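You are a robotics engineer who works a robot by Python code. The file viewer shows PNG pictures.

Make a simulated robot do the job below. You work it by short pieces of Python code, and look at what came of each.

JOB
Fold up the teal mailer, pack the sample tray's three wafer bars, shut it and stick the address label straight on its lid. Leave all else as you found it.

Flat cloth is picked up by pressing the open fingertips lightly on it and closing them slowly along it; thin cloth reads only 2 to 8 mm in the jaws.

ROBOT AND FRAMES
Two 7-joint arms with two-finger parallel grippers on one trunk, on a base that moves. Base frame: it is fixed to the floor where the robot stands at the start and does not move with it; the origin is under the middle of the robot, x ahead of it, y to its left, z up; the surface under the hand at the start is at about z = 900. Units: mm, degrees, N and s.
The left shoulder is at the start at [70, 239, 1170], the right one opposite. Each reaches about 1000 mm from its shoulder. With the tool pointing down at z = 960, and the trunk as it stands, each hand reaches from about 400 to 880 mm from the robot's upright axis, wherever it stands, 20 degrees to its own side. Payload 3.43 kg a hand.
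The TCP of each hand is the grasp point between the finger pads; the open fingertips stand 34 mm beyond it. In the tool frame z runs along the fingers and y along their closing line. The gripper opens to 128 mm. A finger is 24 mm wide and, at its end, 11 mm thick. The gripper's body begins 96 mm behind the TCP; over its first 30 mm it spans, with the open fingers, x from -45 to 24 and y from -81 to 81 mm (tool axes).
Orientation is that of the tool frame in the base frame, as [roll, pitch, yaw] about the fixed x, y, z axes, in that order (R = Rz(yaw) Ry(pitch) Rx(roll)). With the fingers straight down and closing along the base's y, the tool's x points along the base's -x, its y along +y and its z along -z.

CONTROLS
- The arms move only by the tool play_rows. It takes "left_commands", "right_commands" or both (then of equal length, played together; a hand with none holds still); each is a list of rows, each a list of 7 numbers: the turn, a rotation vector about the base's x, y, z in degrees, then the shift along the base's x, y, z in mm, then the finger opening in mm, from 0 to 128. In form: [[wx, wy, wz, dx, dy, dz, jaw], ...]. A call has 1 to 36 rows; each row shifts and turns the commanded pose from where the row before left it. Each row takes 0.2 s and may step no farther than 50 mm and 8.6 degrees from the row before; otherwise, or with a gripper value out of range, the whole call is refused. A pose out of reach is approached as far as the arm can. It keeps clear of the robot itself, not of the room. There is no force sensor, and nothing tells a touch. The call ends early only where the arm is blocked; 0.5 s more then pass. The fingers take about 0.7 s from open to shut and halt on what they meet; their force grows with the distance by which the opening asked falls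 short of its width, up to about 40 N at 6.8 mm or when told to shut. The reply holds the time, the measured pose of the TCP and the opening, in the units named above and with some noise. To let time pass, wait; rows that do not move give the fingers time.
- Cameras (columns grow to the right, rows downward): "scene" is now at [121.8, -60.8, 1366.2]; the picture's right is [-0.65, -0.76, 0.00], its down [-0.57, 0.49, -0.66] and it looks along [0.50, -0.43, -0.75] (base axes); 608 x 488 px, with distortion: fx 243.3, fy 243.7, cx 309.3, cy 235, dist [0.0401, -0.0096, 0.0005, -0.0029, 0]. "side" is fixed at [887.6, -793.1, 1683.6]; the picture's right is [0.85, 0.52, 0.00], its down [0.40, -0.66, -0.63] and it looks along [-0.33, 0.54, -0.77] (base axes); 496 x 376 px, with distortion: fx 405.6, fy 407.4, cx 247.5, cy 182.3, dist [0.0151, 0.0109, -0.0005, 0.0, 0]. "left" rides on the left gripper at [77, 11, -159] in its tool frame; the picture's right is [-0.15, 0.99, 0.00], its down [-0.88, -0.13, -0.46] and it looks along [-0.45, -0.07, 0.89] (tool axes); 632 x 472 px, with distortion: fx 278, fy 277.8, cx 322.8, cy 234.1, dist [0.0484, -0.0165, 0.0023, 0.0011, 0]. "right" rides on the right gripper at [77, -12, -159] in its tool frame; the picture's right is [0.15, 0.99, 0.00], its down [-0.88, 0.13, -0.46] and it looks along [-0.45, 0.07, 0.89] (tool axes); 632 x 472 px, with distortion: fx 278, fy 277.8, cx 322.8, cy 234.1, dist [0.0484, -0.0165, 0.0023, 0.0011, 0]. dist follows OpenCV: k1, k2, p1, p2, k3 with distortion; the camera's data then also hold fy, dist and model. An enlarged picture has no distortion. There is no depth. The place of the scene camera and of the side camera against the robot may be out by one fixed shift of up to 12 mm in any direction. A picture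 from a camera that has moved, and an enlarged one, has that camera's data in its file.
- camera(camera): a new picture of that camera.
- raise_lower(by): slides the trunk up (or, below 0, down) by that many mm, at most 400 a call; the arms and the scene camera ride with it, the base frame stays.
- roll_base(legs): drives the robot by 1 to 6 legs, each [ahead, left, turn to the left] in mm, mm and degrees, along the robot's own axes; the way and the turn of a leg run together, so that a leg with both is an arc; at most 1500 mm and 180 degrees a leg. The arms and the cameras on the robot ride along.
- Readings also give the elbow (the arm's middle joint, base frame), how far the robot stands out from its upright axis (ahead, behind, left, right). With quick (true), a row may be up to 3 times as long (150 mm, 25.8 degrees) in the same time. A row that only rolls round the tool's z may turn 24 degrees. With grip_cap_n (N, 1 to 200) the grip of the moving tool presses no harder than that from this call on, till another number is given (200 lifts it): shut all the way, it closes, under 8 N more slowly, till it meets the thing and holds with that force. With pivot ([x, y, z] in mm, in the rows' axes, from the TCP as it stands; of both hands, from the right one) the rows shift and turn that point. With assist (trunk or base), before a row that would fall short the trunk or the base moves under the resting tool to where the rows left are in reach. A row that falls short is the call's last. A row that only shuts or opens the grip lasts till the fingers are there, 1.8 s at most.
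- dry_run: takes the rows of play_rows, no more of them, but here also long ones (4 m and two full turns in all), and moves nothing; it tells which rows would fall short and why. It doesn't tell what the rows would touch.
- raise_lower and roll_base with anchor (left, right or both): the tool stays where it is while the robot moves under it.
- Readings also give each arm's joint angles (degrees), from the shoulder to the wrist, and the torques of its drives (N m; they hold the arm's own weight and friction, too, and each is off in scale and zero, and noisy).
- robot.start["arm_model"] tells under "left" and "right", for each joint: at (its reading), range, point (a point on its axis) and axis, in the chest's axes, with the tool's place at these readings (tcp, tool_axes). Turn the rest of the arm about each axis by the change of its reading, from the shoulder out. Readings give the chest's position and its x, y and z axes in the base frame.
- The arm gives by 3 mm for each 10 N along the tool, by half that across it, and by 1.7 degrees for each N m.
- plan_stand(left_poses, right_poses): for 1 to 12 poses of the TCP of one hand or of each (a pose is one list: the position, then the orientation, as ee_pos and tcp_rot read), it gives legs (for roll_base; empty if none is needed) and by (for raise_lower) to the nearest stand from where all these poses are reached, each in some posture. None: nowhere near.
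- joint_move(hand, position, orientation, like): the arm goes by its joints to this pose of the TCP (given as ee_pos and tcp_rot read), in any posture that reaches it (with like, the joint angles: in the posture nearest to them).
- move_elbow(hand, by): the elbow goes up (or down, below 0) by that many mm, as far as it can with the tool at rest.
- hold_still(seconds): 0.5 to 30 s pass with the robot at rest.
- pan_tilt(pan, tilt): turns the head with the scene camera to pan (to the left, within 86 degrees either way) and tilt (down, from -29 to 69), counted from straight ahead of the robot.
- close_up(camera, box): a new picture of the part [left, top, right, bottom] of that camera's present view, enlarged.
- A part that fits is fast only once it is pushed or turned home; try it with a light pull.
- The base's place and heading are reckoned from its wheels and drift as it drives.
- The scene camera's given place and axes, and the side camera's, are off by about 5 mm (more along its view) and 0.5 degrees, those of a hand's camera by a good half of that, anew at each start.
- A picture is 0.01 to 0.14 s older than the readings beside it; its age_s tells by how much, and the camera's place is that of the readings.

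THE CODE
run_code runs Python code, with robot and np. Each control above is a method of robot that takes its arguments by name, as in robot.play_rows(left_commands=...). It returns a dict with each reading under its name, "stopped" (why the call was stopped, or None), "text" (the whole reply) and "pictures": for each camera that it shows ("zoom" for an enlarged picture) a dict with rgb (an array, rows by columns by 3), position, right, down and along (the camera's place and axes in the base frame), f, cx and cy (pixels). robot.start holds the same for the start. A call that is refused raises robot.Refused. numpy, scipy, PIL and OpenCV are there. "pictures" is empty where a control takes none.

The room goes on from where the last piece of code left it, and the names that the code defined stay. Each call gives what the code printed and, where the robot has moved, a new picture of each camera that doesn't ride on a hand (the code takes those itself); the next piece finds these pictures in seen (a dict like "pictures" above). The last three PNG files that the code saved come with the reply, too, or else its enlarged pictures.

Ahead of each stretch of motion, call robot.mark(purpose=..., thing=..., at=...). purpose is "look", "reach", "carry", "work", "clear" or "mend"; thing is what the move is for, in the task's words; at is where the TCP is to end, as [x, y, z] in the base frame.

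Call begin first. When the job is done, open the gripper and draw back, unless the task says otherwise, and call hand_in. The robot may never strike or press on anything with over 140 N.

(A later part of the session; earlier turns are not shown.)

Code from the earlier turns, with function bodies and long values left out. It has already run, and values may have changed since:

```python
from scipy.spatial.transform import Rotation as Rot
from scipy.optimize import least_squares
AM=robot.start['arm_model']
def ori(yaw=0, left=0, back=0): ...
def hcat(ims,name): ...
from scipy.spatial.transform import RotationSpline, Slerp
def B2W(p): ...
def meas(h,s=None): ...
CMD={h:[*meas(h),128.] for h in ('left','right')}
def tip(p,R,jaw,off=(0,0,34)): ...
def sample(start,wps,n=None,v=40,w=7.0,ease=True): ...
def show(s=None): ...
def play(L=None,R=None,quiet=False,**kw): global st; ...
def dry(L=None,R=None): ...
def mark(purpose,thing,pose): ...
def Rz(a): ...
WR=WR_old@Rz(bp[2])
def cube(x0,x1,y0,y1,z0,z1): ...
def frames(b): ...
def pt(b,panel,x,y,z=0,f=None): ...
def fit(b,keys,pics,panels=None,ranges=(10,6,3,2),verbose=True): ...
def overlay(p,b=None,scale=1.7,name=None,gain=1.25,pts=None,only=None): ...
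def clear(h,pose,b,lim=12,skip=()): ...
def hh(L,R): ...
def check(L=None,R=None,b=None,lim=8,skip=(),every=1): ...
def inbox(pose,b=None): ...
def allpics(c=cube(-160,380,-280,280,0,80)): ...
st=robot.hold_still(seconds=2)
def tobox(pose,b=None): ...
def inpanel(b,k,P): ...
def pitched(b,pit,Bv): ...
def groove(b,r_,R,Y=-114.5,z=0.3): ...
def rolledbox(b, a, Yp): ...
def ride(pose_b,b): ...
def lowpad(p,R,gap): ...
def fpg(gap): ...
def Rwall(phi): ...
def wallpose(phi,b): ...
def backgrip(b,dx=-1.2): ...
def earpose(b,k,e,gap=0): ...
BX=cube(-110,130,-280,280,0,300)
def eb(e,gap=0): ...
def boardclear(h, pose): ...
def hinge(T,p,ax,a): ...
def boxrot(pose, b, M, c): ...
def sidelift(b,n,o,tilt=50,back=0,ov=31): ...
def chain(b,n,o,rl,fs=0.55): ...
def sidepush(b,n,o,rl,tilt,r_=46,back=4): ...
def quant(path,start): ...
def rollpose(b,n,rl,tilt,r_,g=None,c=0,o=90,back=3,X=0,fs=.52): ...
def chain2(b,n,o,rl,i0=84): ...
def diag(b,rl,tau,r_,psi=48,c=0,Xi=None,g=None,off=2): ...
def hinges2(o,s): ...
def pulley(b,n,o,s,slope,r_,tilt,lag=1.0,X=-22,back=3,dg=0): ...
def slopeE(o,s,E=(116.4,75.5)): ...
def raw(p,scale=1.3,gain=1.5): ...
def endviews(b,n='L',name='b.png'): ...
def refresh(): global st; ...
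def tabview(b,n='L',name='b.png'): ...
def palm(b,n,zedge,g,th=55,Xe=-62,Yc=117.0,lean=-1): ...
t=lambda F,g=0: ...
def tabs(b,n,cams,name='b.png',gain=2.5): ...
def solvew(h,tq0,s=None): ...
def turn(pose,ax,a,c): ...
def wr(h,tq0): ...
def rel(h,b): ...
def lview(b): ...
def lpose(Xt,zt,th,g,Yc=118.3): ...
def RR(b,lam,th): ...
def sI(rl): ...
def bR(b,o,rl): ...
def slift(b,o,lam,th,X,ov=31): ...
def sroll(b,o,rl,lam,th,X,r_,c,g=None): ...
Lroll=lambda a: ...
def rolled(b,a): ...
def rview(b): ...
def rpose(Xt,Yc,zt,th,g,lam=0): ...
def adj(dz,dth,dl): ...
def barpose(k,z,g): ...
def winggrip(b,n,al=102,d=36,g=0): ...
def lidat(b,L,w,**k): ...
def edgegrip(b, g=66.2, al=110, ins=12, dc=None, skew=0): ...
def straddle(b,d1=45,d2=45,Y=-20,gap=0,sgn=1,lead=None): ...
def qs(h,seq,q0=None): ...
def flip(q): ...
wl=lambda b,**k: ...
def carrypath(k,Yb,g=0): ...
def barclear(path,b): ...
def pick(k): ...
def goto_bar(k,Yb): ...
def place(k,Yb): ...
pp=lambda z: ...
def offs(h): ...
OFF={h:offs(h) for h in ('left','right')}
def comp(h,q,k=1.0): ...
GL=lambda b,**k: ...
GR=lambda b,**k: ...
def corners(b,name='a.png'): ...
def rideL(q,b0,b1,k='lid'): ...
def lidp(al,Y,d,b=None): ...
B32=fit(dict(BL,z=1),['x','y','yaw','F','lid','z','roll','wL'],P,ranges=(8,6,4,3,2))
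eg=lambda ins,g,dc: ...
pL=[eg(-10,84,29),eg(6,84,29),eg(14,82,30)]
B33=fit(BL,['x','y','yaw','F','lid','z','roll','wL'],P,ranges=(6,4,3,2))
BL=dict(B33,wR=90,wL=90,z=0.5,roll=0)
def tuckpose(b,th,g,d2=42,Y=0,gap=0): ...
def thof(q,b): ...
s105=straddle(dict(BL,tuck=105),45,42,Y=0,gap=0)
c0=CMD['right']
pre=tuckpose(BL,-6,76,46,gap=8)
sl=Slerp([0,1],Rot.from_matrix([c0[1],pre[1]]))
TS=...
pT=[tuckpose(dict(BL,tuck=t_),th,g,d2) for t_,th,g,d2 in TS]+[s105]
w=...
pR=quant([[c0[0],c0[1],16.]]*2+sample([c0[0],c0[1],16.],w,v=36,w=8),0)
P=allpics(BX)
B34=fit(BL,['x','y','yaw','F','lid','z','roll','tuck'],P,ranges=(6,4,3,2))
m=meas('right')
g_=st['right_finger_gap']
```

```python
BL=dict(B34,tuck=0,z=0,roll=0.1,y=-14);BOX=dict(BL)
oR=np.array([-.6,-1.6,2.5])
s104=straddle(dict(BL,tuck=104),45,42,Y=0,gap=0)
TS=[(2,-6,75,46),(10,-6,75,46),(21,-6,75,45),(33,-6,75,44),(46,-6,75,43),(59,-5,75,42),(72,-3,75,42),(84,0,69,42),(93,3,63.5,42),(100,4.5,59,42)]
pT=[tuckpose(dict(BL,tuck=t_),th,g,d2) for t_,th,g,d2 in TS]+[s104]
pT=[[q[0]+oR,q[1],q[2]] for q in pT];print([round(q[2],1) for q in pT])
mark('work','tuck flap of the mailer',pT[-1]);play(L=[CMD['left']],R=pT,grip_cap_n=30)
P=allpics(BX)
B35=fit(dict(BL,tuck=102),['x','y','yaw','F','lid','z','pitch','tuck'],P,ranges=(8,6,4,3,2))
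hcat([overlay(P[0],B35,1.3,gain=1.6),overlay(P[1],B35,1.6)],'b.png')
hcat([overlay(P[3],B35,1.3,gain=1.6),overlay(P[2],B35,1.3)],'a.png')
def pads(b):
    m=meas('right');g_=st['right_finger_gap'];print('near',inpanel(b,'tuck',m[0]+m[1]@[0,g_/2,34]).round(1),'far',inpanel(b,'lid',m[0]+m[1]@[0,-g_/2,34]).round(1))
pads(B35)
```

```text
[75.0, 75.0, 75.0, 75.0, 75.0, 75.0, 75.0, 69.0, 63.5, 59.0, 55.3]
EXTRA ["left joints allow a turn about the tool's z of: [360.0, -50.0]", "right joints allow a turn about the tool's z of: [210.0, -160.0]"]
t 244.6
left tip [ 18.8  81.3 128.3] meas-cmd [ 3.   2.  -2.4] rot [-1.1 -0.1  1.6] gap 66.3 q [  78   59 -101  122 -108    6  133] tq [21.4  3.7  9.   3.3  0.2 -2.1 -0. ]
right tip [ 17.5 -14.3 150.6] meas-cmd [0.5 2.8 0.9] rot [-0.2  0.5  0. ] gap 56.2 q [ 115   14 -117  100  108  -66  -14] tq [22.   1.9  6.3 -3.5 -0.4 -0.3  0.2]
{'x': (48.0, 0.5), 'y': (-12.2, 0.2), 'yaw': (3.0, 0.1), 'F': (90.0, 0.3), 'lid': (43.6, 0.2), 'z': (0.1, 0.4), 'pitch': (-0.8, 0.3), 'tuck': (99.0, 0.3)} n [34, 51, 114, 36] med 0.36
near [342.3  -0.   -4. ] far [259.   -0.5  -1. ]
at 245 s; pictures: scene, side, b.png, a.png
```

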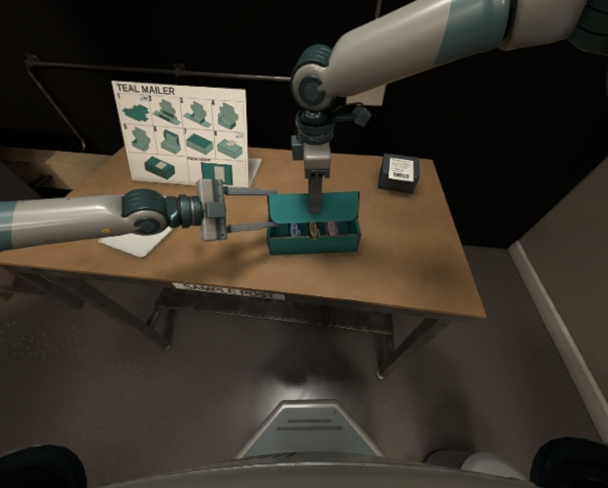

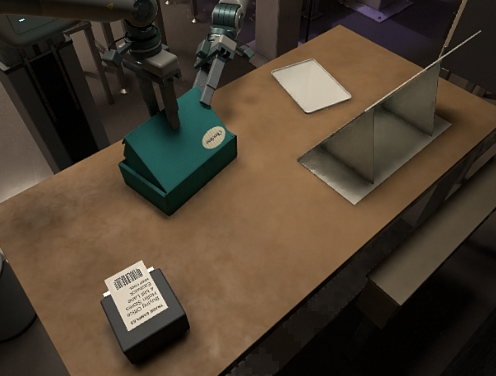

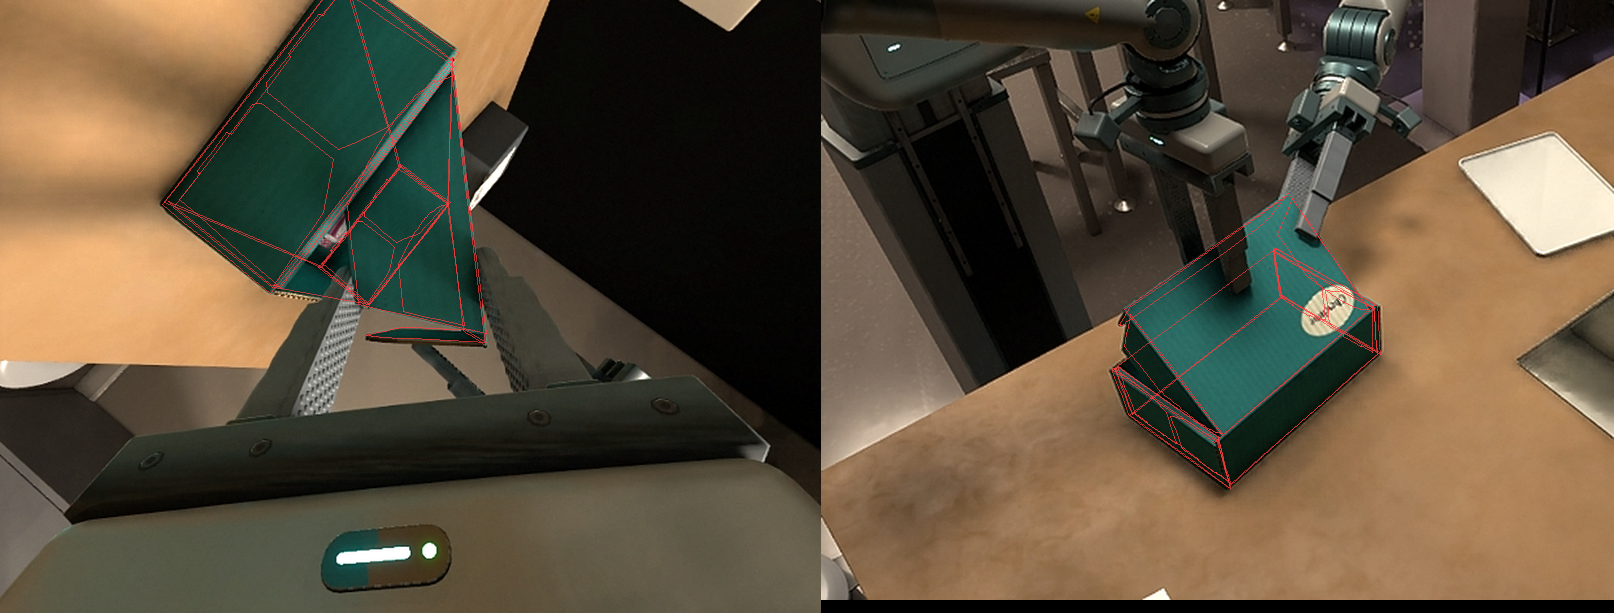

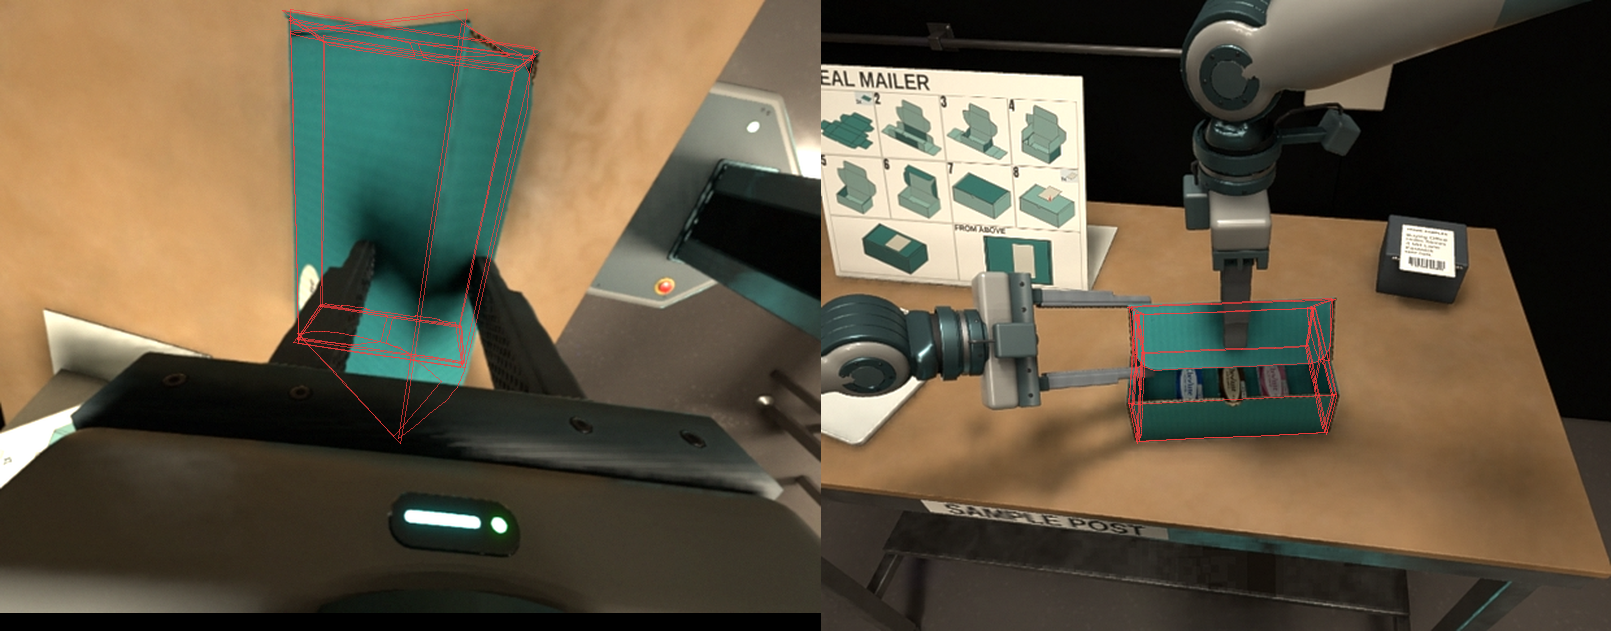

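```python
import inspect, linecache
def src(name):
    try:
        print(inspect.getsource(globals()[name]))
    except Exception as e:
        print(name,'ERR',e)
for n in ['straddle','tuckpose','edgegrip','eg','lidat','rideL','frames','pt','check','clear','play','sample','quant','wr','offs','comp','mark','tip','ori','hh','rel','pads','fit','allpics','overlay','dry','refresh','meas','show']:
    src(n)
print(B35)
```

```text
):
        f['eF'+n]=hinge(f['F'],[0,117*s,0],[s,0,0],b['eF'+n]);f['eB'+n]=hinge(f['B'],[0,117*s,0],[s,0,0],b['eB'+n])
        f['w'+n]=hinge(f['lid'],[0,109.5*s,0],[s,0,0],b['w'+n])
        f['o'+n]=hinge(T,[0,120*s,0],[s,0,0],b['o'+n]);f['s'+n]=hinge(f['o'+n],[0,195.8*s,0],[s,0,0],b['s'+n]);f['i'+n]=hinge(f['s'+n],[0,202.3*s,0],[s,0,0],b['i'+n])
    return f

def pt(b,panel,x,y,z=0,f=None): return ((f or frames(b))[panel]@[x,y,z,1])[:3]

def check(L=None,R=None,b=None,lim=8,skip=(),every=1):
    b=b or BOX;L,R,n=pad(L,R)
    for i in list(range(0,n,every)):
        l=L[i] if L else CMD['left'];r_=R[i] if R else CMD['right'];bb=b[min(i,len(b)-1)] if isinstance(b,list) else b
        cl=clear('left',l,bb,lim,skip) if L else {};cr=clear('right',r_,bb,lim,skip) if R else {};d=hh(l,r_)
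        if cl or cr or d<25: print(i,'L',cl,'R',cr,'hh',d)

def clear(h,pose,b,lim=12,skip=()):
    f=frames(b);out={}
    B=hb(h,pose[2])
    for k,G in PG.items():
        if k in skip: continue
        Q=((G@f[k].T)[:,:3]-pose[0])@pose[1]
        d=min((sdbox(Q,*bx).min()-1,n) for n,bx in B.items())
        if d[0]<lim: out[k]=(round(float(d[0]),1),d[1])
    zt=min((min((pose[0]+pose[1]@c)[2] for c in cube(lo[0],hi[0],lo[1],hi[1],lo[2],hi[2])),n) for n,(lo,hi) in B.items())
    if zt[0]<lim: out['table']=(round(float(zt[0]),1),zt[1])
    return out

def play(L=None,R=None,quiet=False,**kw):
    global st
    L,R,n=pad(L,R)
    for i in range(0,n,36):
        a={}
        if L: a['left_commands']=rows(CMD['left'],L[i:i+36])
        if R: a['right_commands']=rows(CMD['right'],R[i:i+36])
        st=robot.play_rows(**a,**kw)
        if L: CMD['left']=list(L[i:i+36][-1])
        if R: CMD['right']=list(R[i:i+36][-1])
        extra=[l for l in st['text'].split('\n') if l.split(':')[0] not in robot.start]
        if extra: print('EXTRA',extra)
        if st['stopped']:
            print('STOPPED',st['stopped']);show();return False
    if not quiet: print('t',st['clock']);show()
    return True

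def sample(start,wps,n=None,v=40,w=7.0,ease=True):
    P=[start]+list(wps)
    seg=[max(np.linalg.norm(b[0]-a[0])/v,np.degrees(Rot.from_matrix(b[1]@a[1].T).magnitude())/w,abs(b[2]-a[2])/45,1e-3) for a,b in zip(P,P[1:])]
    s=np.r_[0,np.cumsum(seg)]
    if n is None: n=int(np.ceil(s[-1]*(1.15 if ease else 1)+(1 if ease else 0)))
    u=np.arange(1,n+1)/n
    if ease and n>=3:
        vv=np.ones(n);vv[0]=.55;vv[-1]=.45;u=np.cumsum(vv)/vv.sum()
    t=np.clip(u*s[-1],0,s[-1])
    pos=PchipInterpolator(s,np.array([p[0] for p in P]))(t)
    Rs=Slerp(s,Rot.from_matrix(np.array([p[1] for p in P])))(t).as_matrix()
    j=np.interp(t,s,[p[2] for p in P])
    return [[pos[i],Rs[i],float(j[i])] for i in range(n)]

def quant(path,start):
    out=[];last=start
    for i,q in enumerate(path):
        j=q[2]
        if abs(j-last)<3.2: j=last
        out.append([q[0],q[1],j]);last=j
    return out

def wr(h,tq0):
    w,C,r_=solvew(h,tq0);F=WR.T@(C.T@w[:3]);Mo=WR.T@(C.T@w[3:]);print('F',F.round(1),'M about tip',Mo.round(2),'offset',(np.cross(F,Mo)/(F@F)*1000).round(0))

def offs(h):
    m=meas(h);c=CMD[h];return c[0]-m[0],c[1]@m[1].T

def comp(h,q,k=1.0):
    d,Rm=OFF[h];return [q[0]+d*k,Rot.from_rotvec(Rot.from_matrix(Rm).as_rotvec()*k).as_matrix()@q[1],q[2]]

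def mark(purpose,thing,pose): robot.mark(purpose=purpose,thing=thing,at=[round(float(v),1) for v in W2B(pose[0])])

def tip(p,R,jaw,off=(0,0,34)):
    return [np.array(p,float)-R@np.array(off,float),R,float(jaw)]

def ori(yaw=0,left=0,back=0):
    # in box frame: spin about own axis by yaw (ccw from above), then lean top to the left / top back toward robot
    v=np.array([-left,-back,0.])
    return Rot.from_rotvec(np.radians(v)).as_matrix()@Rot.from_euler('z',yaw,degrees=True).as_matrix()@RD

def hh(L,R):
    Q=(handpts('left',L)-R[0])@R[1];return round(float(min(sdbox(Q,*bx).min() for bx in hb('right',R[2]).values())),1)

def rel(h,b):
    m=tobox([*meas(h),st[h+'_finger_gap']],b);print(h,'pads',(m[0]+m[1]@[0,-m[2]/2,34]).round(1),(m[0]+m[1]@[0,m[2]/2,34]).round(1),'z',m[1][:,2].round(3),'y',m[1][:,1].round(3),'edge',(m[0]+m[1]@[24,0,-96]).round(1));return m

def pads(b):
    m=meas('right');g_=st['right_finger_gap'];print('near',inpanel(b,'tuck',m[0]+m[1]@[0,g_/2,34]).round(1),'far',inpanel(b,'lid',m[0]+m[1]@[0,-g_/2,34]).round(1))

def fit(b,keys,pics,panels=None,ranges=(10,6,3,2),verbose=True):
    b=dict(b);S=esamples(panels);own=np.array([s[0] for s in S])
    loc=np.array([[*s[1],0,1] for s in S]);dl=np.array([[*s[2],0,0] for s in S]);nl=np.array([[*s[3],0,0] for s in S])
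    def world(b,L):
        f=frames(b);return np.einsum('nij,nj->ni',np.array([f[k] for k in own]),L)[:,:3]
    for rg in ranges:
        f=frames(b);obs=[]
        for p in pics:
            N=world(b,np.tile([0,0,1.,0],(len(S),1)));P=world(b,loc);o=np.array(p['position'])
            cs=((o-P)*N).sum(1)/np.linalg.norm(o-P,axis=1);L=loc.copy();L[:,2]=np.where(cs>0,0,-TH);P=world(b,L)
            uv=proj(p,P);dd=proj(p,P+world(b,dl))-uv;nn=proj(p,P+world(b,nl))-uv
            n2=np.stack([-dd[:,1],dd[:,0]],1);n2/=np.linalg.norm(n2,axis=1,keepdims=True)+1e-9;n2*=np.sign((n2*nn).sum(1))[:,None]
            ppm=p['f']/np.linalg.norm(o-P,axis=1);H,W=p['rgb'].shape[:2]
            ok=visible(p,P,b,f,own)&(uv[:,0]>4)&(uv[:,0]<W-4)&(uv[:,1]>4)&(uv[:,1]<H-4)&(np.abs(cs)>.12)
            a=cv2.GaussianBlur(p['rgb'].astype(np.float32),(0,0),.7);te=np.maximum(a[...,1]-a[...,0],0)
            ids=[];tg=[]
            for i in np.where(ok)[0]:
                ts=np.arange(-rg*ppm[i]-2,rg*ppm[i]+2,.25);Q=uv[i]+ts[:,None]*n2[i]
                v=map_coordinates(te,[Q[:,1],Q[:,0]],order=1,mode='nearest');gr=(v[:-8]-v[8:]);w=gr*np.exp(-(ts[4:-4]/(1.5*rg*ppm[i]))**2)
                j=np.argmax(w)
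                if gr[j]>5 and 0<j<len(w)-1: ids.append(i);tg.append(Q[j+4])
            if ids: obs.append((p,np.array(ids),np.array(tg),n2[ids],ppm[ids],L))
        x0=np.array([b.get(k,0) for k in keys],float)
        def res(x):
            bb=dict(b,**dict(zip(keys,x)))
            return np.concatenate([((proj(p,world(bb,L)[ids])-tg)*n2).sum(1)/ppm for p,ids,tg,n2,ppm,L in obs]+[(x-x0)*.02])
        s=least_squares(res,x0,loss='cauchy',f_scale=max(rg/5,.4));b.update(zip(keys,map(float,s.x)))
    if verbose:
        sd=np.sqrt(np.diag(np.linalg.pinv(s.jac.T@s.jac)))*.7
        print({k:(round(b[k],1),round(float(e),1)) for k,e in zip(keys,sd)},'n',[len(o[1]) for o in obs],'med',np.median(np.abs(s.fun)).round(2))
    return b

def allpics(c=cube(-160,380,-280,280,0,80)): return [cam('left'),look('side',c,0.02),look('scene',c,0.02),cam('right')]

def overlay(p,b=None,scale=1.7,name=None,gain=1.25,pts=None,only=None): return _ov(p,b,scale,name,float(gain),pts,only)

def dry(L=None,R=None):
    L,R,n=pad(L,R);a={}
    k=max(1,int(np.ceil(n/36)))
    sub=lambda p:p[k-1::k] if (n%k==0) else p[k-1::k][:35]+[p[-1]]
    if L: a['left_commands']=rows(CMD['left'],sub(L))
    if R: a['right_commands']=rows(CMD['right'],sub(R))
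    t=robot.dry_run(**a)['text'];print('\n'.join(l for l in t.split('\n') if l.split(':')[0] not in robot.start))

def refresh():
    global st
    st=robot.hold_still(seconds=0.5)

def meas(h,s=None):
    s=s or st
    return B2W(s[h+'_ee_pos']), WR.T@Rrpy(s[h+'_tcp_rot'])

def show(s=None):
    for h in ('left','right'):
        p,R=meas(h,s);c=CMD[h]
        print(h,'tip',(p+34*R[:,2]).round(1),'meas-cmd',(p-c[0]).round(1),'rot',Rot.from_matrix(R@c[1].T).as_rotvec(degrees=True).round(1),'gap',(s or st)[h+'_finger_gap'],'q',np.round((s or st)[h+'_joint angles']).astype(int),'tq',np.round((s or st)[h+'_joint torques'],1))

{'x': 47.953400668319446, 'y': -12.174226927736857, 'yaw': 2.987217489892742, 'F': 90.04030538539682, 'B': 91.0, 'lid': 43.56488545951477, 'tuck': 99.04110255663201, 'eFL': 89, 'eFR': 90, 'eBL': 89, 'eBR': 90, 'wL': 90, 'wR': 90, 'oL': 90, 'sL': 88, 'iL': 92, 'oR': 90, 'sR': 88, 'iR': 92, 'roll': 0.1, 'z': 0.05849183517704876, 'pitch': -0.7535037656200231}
at 245 s; pictures: none, as the robot has not moved
```

```python
pics=allpics(cube(-80,200,-170,170,0,220))
from PIL import Image
print([p['rgb'].shape for p in pics])
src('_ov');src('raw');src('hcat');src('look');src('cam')
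show()
```

```text
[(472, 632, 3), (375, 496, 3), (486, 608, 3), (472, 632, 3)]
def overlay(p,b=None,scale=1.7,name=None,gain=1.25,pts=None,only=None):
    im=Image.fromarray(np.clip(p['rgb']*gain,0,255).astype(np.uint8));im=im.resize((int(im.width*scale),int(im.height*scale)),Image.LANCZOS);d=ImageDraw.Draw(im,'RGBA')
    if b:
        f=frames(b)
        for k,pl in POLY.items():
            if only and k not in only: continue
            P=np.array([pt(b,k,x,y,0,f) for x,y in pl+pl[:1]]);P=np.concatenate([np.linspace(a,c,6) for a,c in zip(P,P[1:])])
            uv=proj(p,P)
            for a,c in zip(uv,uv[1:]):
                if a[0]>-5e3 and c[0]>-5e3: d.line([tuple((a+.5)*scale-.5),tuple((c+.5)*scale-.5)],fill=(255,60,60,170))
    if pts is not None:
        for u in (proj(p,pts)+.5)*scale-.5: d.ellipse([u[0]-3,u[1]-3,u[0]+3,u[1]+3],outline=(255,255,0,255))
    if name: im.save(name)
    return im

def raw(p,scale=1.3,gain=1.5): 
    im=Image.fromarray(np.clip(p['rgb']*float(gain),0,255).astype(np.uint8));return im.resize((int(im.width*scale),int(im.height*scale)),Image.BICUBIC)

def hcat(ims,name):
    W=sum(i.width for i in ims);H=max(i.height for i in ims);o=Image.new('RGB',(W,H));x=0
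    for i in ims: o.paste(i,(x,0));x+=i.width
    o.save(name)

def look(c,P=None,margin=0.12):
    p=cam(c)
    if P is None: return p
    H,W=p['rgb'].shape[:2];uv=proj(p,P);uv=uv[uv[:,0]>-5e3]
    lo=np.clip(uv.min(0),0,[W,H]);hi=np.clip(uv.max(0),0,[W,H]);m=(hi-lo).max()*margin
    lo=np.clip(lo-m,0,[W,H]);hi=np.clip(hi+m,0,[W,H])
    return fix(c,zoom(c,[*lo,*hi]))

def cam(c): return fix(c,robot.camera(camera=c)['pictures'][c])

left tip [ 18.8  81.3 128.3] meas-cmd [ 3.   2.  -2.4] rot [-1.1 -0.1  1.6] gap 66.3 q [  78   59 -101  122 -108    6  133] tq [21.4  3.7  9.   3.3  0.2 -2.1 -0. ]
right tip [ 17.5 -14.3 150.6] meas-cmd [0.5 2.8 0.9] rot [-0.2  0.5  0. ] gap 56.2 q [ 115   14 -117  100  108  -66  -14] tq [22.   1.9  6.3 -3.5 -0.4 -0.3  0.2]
at 245 s; pictures: 986_zoom.png, 988_zoom.png
```

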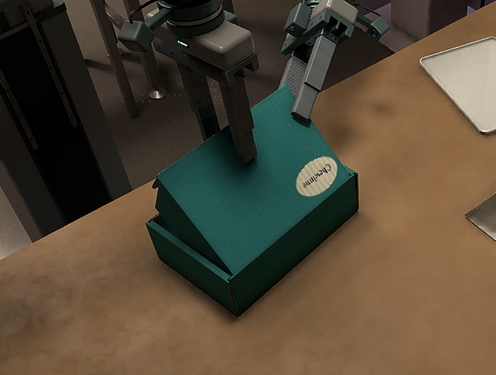

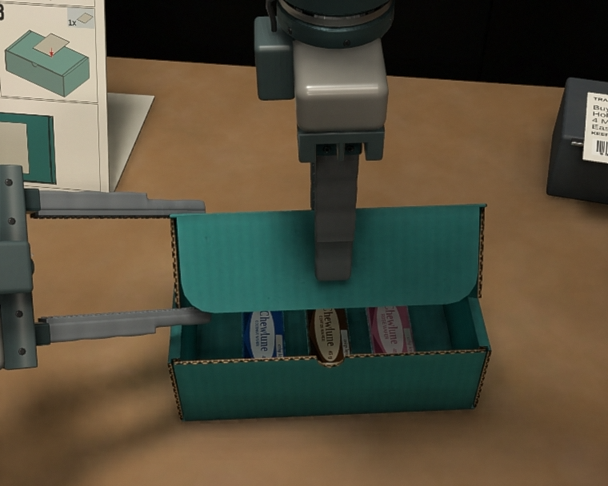

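```python
b=B35
hcat([overlay(pics[0],b,1.3,gain=1.6),overlay(pics[3],b,1.3,gain=1.6)],'a.png')
hcat([overlay(pics[1],b,1.6,gain=1.4),overlay(pics[2],b,1.3,gain=1.3)],'b.png')
rel('left',b);rel('right',b);pads(b)
print(CMD, OFF, oR)
for L in (45,50,55,58,60,62,65,70,75,80,85,90):
    for tk in (99,105,109,113):
        bb=lidat(b,L,90,tuck=tk);P=pt(bb,'tuck',369,0,-2.2);Pb=tobox([P,np.eye(3),0],b)[0]
        print(L,tk,Pb.round(1),end=' | ')
    print()
```

```text
left pads [-47.6  94.8 104.8] [ -0.8  95.  151.8] z [ 0.36 -0.87 -0.35] y [0.7  0.   0.71] edge [-55.7 219.6 159. ]
right pads [ -2.5  -0.8 152.7] [-58.5  -0.3 148.5] z [ 0.07 -0.   -1.  ] y [-1.    0.01 -0.07] edge [-40.5 -24.2 280.3]
near [342.3  -0.   -4. ] far [259.   -0.5  -1. ]
{'left': [array([  2.19, 108.1 , 142.64]), array([[ 0.6 ,  0.71,  0.38],
       [ 0.52,  0.01, -0.85],
       [-0.6 ,  0.71, -0.37]]), 0.0], 'right': [array([ 14.41, -17.1 , 183.6 ]), array([[ 0.04, -1.  ,  0.08],
       [-1.  , -0.04,  0.01],
       [-0.  , -0.08, -1.  ]]), 55.346682715677154]} {'left': (array([-0.57,  1.41,  3.06]), array([[ 1.  ,  0.02,  0.01],
       [-0.02,  1.  , -0.02],
       [-0.01,  0.02,  1.  ]])), 'right': (array([-1.57, -2.54,  1.3 ]), array([[ 1.  ,  0.  , -0.01],
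       [-0.  ,  1.  , -0.  ],
       [ 0.01,  0.  ,  1.  ]]))} [-0.6 -1.6  2.5]
45 99 [-73.   -0.2 124.6] | 45 105 [-66.9  -0.2 120.7] | 45 109 [-62.7  -0.2 118.4] | 45 113 [-58.3  -0.2 116.4] | 
50 99 [-76.6  -0.2 111.6] | 50 105 [-70.2  -0.2 108.2] | 50 109 [-65.7  -0.2 106.3] | 50 113 [-61.2  -0.2 104.7] | 
55 99 [-79.   -0.2  98.4] | 55 105 [-72.4  -0.2  95.5] | 55 109 [-67.8  -0.2  94. ] | 55 113 [-63.1  -0.2  92.8] | 
58 99 [-79.9  -0.2  90.3] | 58 105 [-73.1  -0.1  87.8] | 58 109 [-68.4  -0.1  86.6] | 58 113 [-63.7  -0.1  85.6] | 
60 99 [-80.3  -0.1  84.9] | 60 105 [-73.4  -0.1  82.7] | 60 109 [-68.7  -0.1  81.6] | 60 113 [-63.9  -0.1  80.8] | 
62 99 [-80.5  -0.1  79.6] | 62 105 [-73.5  -0.1  77.5] | 62 109 [-68.8  -0.1  76.6] | 62 113 [-64.   -0.1  76. ] | 
65 99 [-80.4  -0.1  71.5] | 65 105 [-73.3  -0.1  69.8] | 65 109 [-68.5  -0.1  69.1] | 65 113 [-63.7  -0.1  68.8] | 
70 99 [-79.3  -0.1  58. ] | 70 105 [-72.1  -0.1  57. ] | 70 109 [-67.3  -0.1  56.7] | 70 113 [-62.5  -0.1  56.8] | 
75 99 [-77.1  -0.1  44.7] | 75 105 [-69.8  -0.1  44.3] | 75 109 [-65.   -0.1  44.5] | 75 113 [-60.2  -0.1  45. ] | 
80 99 [-73.7  -0.1  31.7] | 80 105 [-66.4  -0.1  31.9] | 80 109 [-61.6  -0.1  32.5] | 80 113 [-56.9  -0.1  33.4] | 
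85 99 [-69.1  -0.   19. ] | 85 105 [-61.9  -0.   19.8] | 85 109 [-57.2  -0.   20.8] | 85 113 [-52.5  -0.   22.1] | 
90 99 [-63.5  -0.    6.7] | 90 105 [-56.4  -0.    8.2] | 90 109 [-51.8  -0.    9.6] | 90 113 [-47.3  -0.   11.3] |
at 245 s; pictures: a.png, b.png
```

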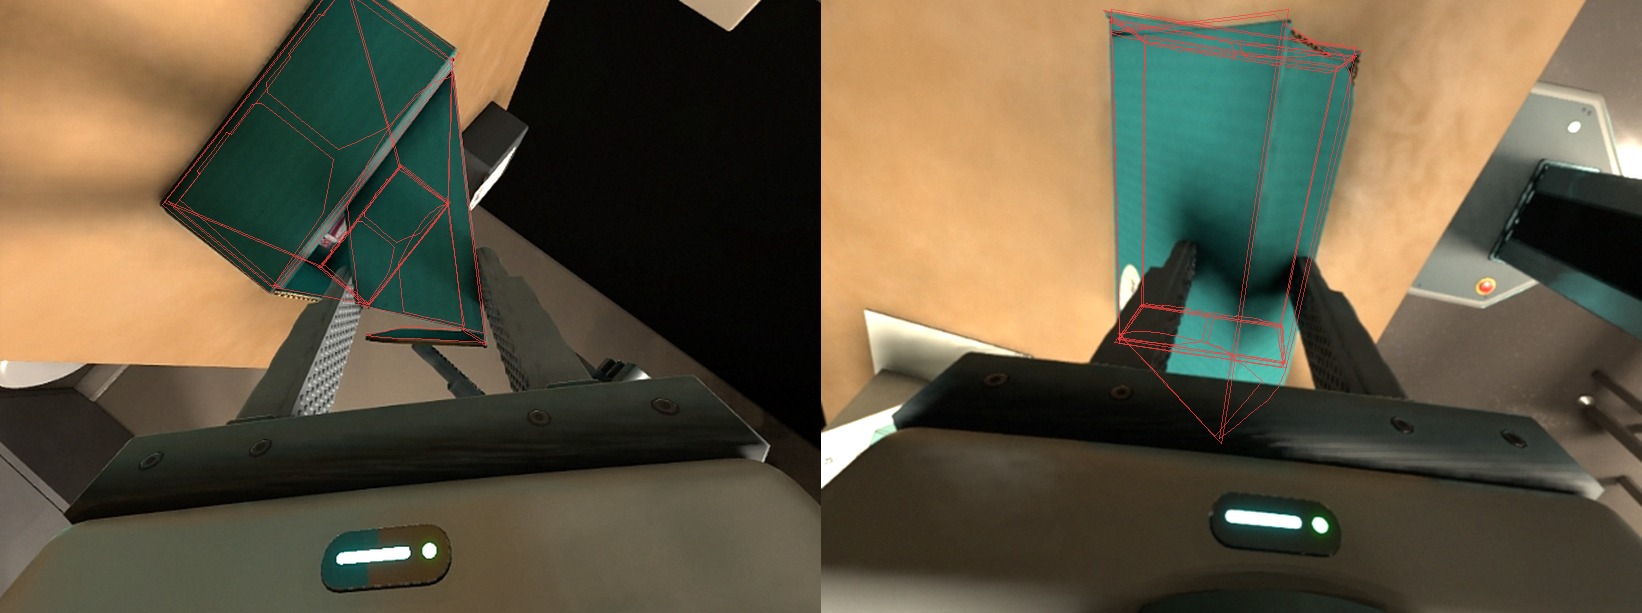

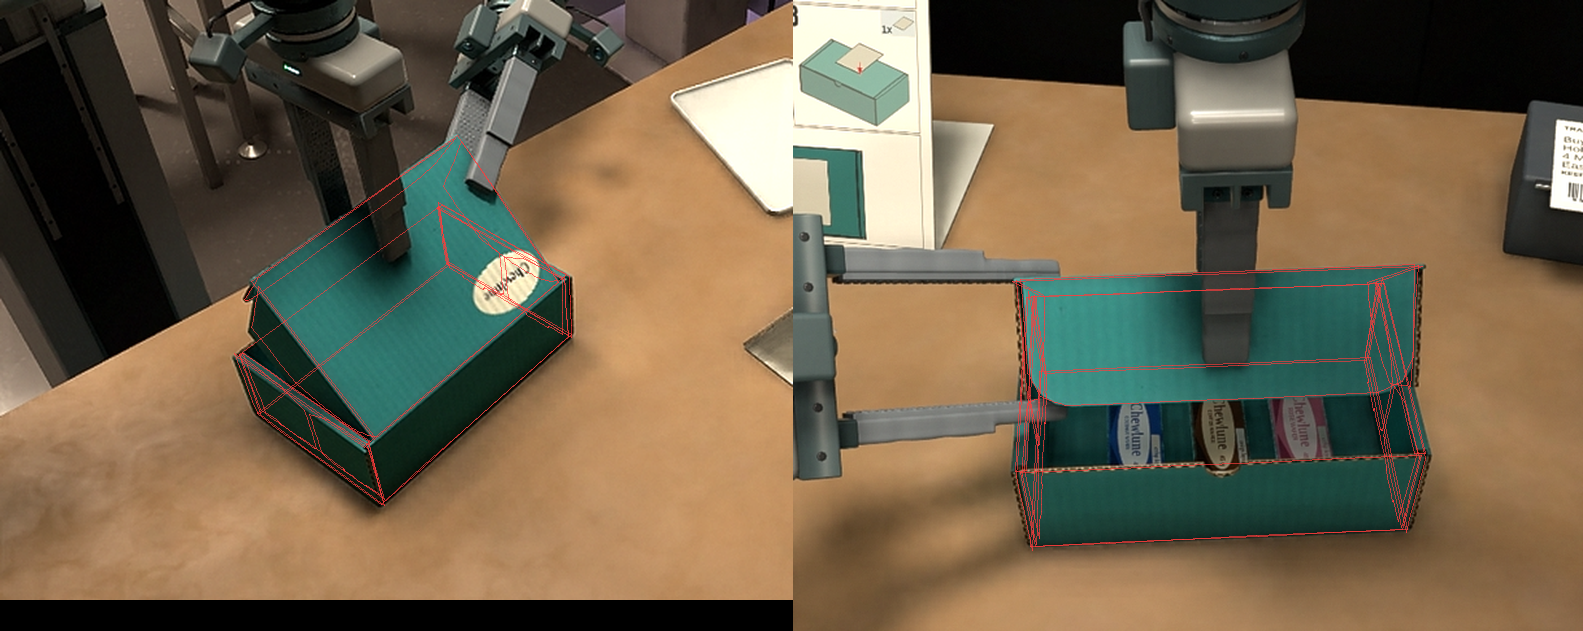

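```python
b=B35
b0=lidat(b,44.6,90,tuck=99);print(b0['B'],b0['lid'])
q0=straddle(b0,41,42.3,Y=0);c=CMD['right']
print('model',q0[0].round(1),q0[2],'cmd',c[0].round(1),c[2],'rot',Rot.from_matrix(c[1]@q0[1].T).as_rotvec(degrees=True).round(1))
dP=c[0]-q0[0];dJ=c[2]-q0[2];dR=c[1]@q0[1].T
tip0=c[0]+34*c[1][:,2]-(q0[0]+34*q0[1][:,2]);print(dP,dJ,tip0)
def SR(L,tk,b=b):
    q=straddle(lidat(b,L,90,tuck=tk),41,42.3,Y=0)
    return tip(q[0]+34*q[1][:,2]+tip0,dR@q[1],q[2]+dJ)
for L,tk in ((44.6,99),(44.6,109),(52,109),(58,109),(64,109),(70,109)):
    q=SR(L,tk);print(L,tk,(q[0]+34*q[1][:,2]).round(1),round(q[2],1),q[1][:,2].round(2),clear('right',[q[0]-tip0,q[1],q[2]],lidat(b,L,90,tuck=tk),10,('lid','tuck')))
cl=CMD['left'];ml=meas('left')
def LW(d,g,up=0): return [cl[0]-cl[1][:,2]*d+np.array([0,0,up])+(ml[0]-cl[0])*min(1,d/10+.5),cl[1],g]
for d,g in ((0,80),(10,82),(25,82),(45,82),(70,82)):
    q=LW(d,g);print(d,clear('left',[q[0],ml[1],g],b,12), hh(q,SR(58,109)),hh(q,SR(70,109)))
```

```text
91.0 43.599999999999994
model [ 15.3 -14.2 184.3] 55.7806754285417 cmd [ 14.4 -17.1 183.6] 55.346682715677154 rot [-0.   1.  -0.6]
[-0.93 -2.91 -0.68] -0.4339927128645442 [-1.54 -2.97 -0.74]
44.6 99 [ 17.3 -16.9 149.7] 55.3 [ 0.08  0.01 -1.  ] {}
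44.6 109 [ 20.4 -16.8 147.8] 49.7 [ 0.17  0.01 -0.98] {}
52 109 [ 12.  -17.2 134.3] 49.7 [ 0.3   0.01 -0.95] {}
58 109 [  6.6 -17.4 122.6] 49.7 [ 0.4   0.02 -0.92] {}
64 109 [  2.4 -17.6 110.4] 49.7 [ 0.49  0.02 -0.87] {}
70 109 [ -0.5 -17.8  97.9] 49.7 [ 0.58  0.03 -0.81] {'F': (2.0, 'f+')}
0 {'lid': (5.9, 'f+'), 'wL': (5.8, 'f+')} 79.3 80.6
10 {'lid': (7.5, 'f+'), 'wL': (6.4, 'f-'), 'sL': (10.9, 'f-'), 'iL': (10.9, 'f-')} 88.9 90.2
25 {'lid': (8.1, 'f+'), 'wL': (8.0, 'f+')} 100.6 103.1
45 {} 117.3 119.9
70 {} 137.3 141.0
at 245 s; pictures: none, as the robot has not moved
```

```python
tqR0=np.array(st['right_joint torques'])
R=[SR(44.6,109)]*2+[SR(44.6,109)]*3+[SR(47,109),SR(51,109),SR(55,109),SR(57,109)]
R[0]=[SR(44.6,105)[0],SR(44.6,105)[1],R[1][2]]
L=[list(cl),[cl[0]+(ml[0]-cl[0])*.5,cl[1],81],LW(3,81),LW(18,81),LW(38,81),LW(52,81),LW(58,81),LW(58,81),LW(58,81)]
dry(L,R)
mark('work','lid of the mailer: lower it with the tuck bent in',R[-1])
play(L,R,grip_cap_n=30)
pics=allpics(cube(-80,200,-170,170,0,220))
B36=fit(lidat(b,57,90,tuck=109),['x','y','yaw','lid','tuck','pitch'],pics)
hcat([overlay(pics[0],B36,1.3,gain=1.6),overlay(pics[3],B36,1.3,gain=1.6)],'a.png')
hcat([overlay(pics[1],B36,1.6,gain=1.4),overlay(pics[2],B36,1.3,gain=1.3)],'b.png')
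pads(B36);print(tobox([pt(B36,'tuck',369,0,-2.2),np.eye(3),0],B36)[0])
```

```text
every row is in reach
EXTRA ["left joints allow a turn about the tool's z of: [360.0, -40.0]", "right joints allow a turn about the tool's z of: [160.0, -190.0]"]
t 247.2
left tip [ -3.8 129.9 148.6] meas-cmd [-0.7 -0.8 -0.9] rot [-0.9 -0.2  1.3] gap 81.4 q [ 108   60 -137  124 -112  -10  141] tq [17.8 -3.3  6.9  0.5  0.1 -1.2  0. ]
right tip [  8.4 -15.3 124.9] meas-cmd [1.  2.4 0.3] rot [-0.4  0.  -0.2] gap 50.0 q [ 120   11 -124  118   80  -57   15] tq [20.6  1.2  6.6 -3.5 -0.4 -0.4  0.1]
{'x': (68.2, 0.4), 'y': (-12.5, 0.2), 'yaw': (2.1, 0.1), 'lid': (61.5, 0.2), 'tuck': (78.9, 0.4), 'pitch': (-0.8, 0.2)} n [52, 43, 75, 22] med 0.35
near [337.3  -0.5  -3. ] far [276.1  -0.2  -2.4]
[-101.86   -0.15   89.81]
at 247 s; pictures: scene, side, a.png, b.png
```

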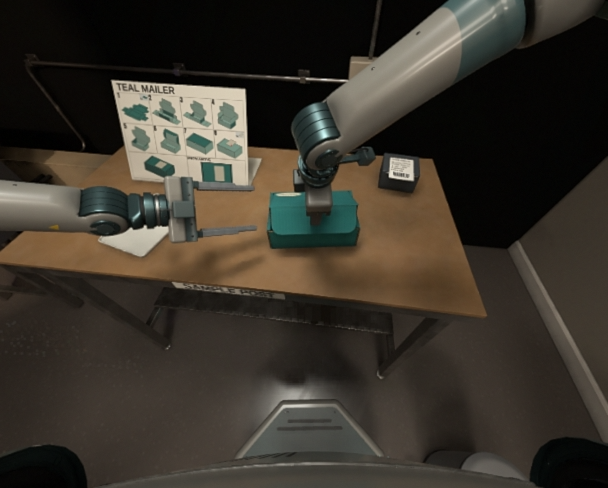

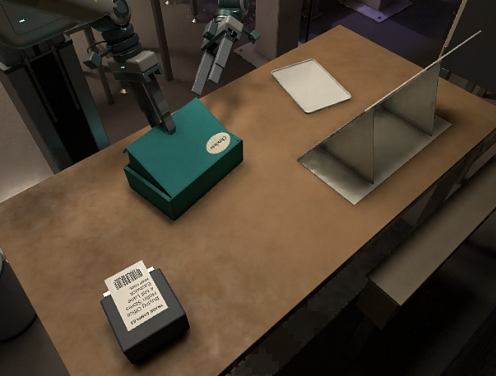

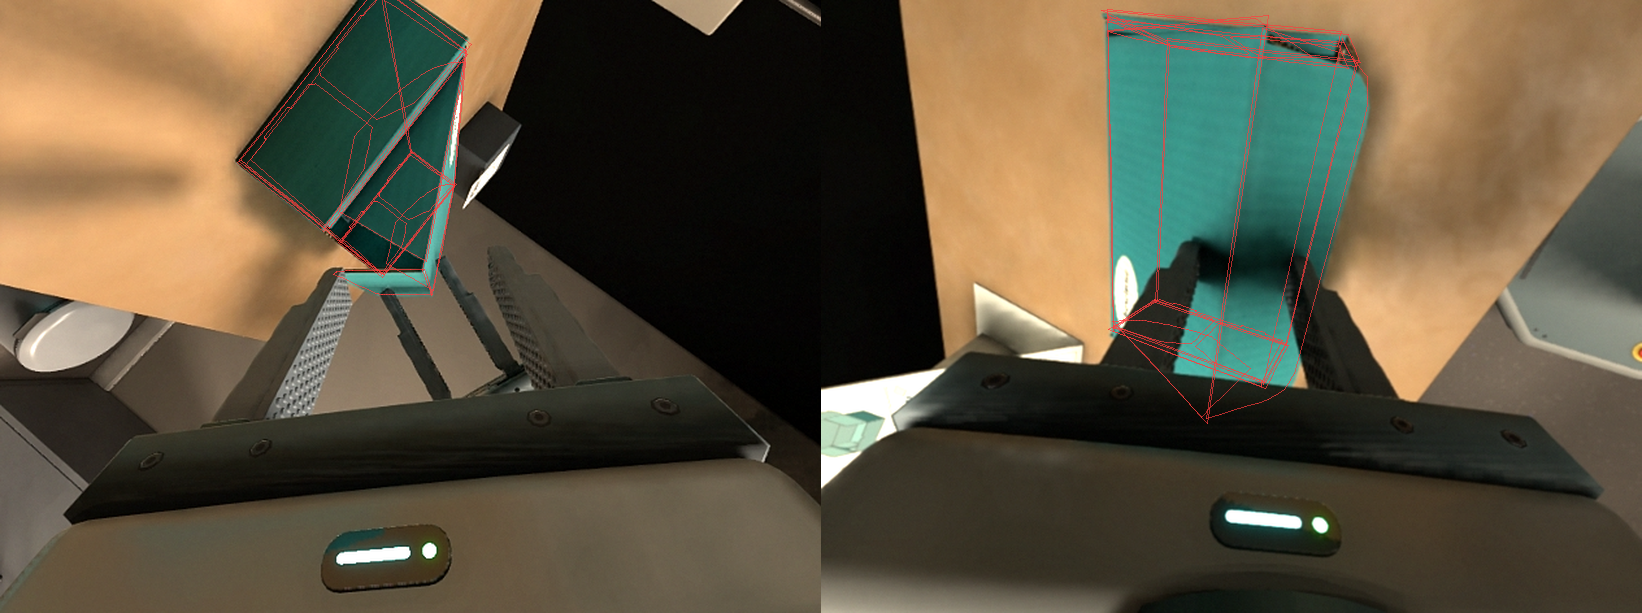

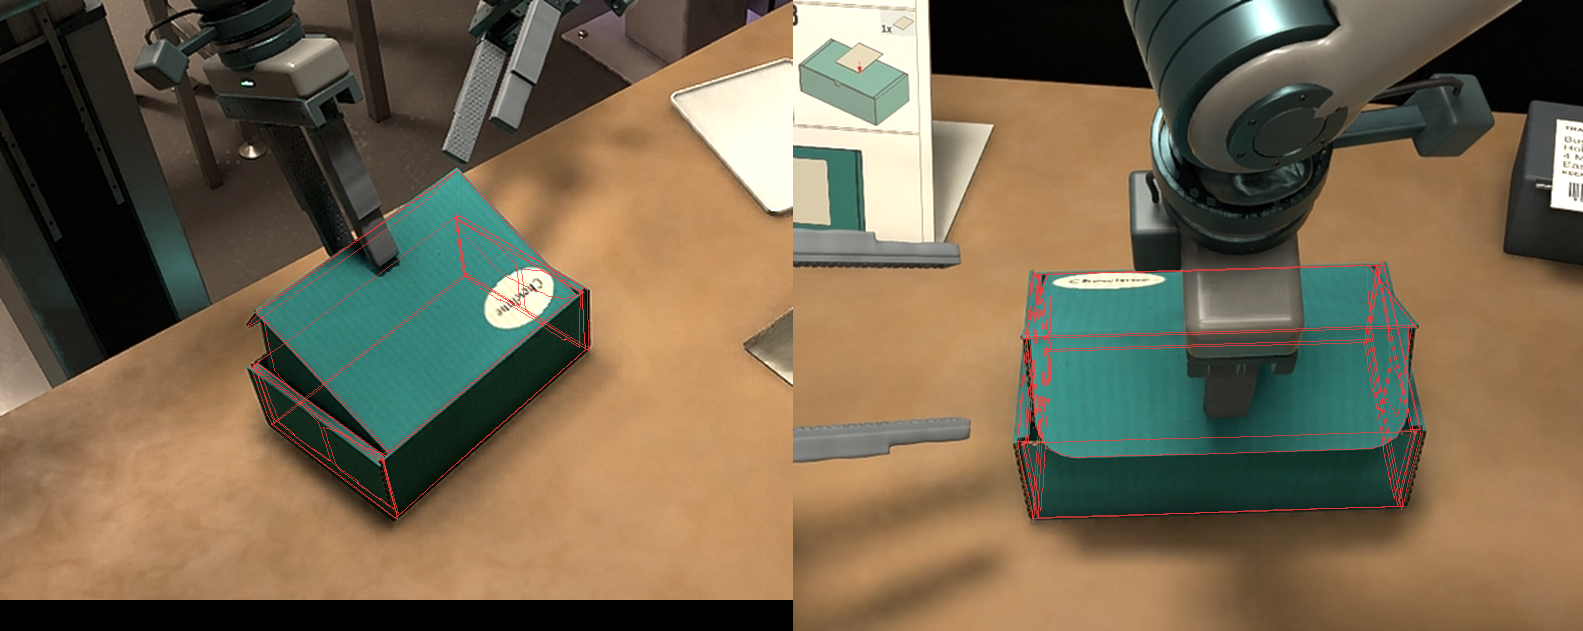

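```python
b=B36;BOX=dict(b)
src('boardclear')
goal=inbox(tip([76.4+2.2+12+1.5,22,42],ori(180,0,0),100),b)
cl=CMD['left']
def mid(s,p,g):
    Rm=Slerp([0,1],Rot.from_matrix([cl[1],goal[1]]))(s).as_matrix();return tip(p,Rm,g)
gt=goal[0]+34*goal[1][:,2];print(gt)
wps=[mid(.25,[55,140,165],88),mid(.6,[130,100,160],96),mid(.92,[gt[0]+14,gt[1]+14,120],100),mid(1,gt+[9,0,35],100),mid(1,gt+[3,0,6],100),goal]
L=quant(sample(cl,wps,v=38,w=7.2),cl[2]);print(len(L))
check(L,None,b,10);dry(L,None)
print([round(float(np.min(boardclear('left',q))),0) if not isinstance(boardclear('left',q),dict) else boardclear('left',q) for q in L])
print([hh(q,CMD['right']) for q in L])
```

```text
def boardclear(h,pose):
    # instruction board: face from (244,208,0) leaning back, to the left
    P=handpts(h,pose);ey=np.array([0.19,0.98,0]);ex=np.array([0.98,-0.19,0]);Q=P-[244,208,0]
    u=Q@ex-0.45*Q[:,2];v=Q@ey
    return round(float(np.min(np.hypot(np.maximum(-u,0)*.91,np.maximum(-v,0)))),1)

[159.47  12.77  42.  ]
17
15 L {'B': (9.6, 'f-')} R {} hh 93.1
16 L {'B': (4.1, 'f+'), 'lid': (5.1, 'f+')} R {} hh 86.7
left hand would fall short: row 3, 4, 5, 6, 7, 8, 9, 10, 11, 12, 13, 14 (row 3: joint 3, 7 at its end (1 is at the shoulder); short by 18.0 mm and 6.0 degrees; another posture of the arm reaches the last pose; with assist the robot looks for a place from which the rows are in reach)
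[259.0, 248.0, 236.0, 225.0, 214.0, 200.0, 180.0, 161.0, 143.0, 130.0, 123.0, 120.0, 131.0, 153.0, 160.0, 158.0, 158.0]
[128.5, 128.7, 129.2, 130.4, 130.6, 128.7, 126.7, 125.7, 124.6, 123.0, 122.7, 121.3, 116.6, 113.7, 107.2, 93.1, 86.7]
at 247 s; pictures: scene, side
```

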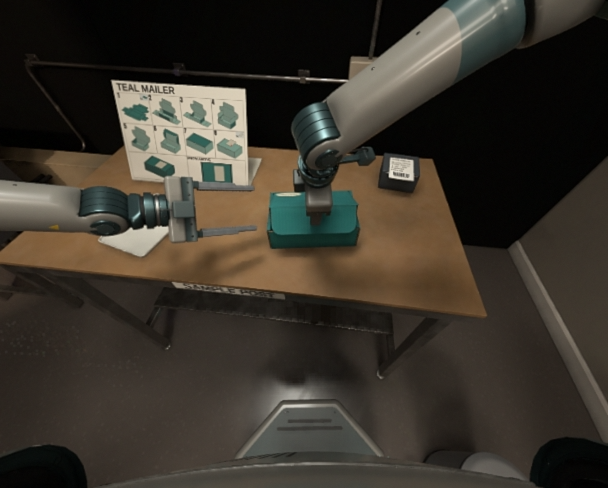

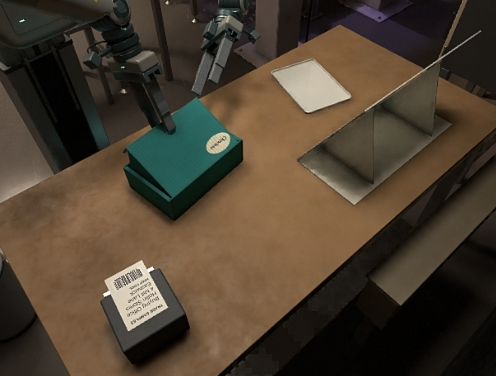

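```python
import pprint
print(type(AM));am=robot.start['arm_model']['left'];pprint.pprint(am,width=200,compact=True)
print([k for k in st.keys()]);print(st.get('chest'),st.get('left_elbow'))
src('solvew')
```

```text
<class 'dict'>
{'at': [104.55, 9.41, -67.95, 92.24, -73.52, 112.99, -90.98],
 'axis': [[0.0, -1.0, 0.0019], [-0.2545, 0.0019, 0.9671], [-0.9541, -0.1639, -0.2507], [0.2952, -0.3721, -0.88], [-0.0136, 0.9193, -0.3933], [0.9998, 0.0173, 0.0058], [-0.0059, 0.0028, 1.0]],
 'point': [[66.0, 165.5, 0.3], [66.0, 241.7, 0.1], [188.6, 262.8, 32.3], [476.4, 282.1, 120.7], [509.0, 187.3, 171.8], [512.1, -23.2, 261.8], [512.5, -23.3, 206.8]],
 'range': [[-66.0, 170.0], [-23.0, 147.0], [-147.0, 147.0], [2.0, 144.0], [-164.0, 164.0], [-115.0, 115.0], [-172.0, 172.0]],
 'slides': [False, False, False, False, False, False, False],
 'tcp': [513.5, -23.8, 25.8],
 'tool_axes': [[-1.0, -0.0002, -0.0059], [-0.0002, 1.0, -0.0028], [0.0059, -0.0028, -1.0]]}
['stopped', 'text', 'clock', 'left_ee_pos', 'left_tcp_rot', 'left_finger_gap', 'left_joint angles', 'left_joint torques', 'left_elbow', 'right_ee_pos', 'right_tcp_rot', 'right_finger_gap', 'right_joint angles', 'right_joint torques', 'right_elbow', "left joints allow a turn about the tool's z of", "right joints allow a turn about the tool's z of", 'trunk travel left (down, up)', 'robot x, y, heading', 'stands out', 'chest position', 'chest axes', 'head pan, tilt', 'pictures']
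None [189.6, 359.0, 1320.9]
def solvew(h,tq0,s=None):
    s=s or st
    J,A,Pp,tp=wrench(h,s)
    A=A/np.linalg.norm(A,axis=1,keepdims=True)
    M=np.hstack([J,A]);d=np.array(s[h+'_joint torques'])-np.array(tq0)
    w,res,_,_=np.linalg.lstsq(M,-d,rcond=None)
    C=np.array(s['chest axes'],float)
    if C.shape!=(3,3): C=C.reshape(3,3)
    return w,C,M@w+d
at 247 s; pictures: none, as the robot has not moved
```

```python
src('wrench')
def FK(h,q,s=None,full=False):
    s=s or st;m=AM[h];C=np.array(s['chest axes'],float).reshape(3,3);c0=np.array(s['chest position'],float)
    Rm=np.eye(3);t=np.zeros(3);pts_=[]
    for a,p_,q0,qi in zip(m['axis'],m['point'],m['at'],q):
        a=np.array(a)/np.linalg.norm(a);p_=np.array(p_);pts_.append(Rm@p_+t)
        Ri=Rot.from_rotvec(np.radians(qi-q0)*a).as_matrix();t=Rm@(p_-Ri@p_)+t;Rm=Rm@Ri
    P=c0+C.T@(Rm@np.array(m['tcp'])+t);Rt=C.T@Rm@np.array(m['tool_axes']).T
    if full: return B2W(P),WR.T@Rt,[B2W(c0+C.T@x) for x in pts_]
    return B2W(P),WR.T@Rt
for h in ('left','right'):
    P,Rt=FK(h,st[h+'_joint angles']);m=meas(h);print(P.round(1),m[0].round(1),Rot.from_matrix(Rt@m[1].T).as_rotvec(degrees=True).round(1))
def IK(h,pose,q0,s=None,wq=.02):
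    rg=np.array(AM[h]['range']);q0=np.clip(np.array(q0,float),rg[:,0]+.1,rg[:,1]-.1)
    def r(q):
        P,Rt=FK(h,q,s);return np.r_[P-pose[0],Rot.from_matrix(Rt@pose[1].T).as_rotvec(degrees=True)*3,(q-q0)*wq]
    o=least_squares(r,q0,bounds=(rg[:,0],rg[:,1]));return o.x,np.linalg.norm(o.fun[:6])
qn=np.array(st['left_joint angles'])
for dq in (10,-10):
    q=qn.copy();q[5]+=dq;print(dq,FK('left',q)[1][:,2].round(2))
print([x.round(0) for x in FK('left',qn,full=True)[2]])
for yaw in (180,270,0,90):
  g_=inbox(tip([92,22,42],ori(yaw,0,0),100),b)
  for seed in ([100,30,-90,90,-80,80,0],[100,30,-90,90,-80,80,140],[100,30,-90,90,-80,80,-140],[100,30,-90,90,100,-80,0],[100,30,-90,90,100,-80,140],[100,30,-90,90,100,-80,-140]):
    q,e=IK('left',g_,seed)
    if e<1: print(yaw,q.round(0))
```

```text
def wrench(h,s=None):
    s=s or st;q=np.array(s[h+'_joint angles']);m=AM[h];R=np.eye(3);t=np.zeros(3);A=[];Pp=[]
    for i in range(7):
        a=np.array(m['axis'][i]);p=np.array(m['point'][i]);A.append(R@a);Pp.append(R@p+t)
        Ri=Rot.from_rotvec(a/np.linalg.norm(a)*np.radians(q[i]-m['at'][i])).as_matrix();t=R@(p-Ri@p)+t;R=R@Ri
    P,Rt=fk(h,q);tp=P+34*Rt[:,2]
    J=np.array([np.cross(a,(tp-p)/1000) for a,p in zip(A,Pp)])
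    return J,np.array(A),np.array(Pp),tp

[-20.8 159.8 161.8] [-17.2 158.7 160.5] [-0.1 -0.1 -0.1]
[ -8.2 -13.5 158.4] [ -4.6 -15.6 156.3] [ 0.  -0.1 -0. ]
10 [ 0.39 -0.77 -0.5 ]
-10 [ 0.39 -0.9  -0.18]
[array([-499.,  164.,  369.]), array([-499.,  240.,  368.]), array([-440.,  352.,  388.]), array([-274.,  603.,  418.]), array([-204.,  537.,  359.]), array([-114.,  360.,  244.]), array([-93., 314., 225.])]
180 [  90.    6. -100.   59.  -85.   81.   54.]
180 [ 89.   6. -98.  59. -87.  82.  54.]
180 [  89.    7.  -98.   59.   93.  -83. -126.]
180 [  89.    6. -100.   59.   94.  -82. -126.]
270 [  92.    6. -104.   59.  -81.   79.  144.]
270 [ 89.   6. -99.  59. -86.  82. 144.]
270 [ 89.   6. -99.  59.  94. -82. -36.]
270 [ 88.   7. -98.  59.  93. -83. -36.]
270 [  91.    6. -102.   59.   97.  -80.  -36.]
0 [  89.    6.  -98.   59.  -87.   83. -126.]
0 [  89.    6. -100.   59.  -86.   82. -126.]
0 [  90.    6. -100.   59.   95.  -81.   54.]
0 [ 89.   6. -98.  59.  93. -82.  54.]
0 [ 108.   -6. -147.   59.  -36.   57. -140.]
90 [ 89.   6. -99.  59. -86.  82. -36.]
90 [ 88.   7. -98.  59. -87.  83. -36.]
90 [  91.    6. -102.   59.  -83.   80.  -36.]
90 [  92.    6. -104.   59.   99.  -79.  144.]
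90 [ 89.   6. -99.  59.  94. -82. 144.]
at 247 s; pictures: none, as the robot has not moved
```

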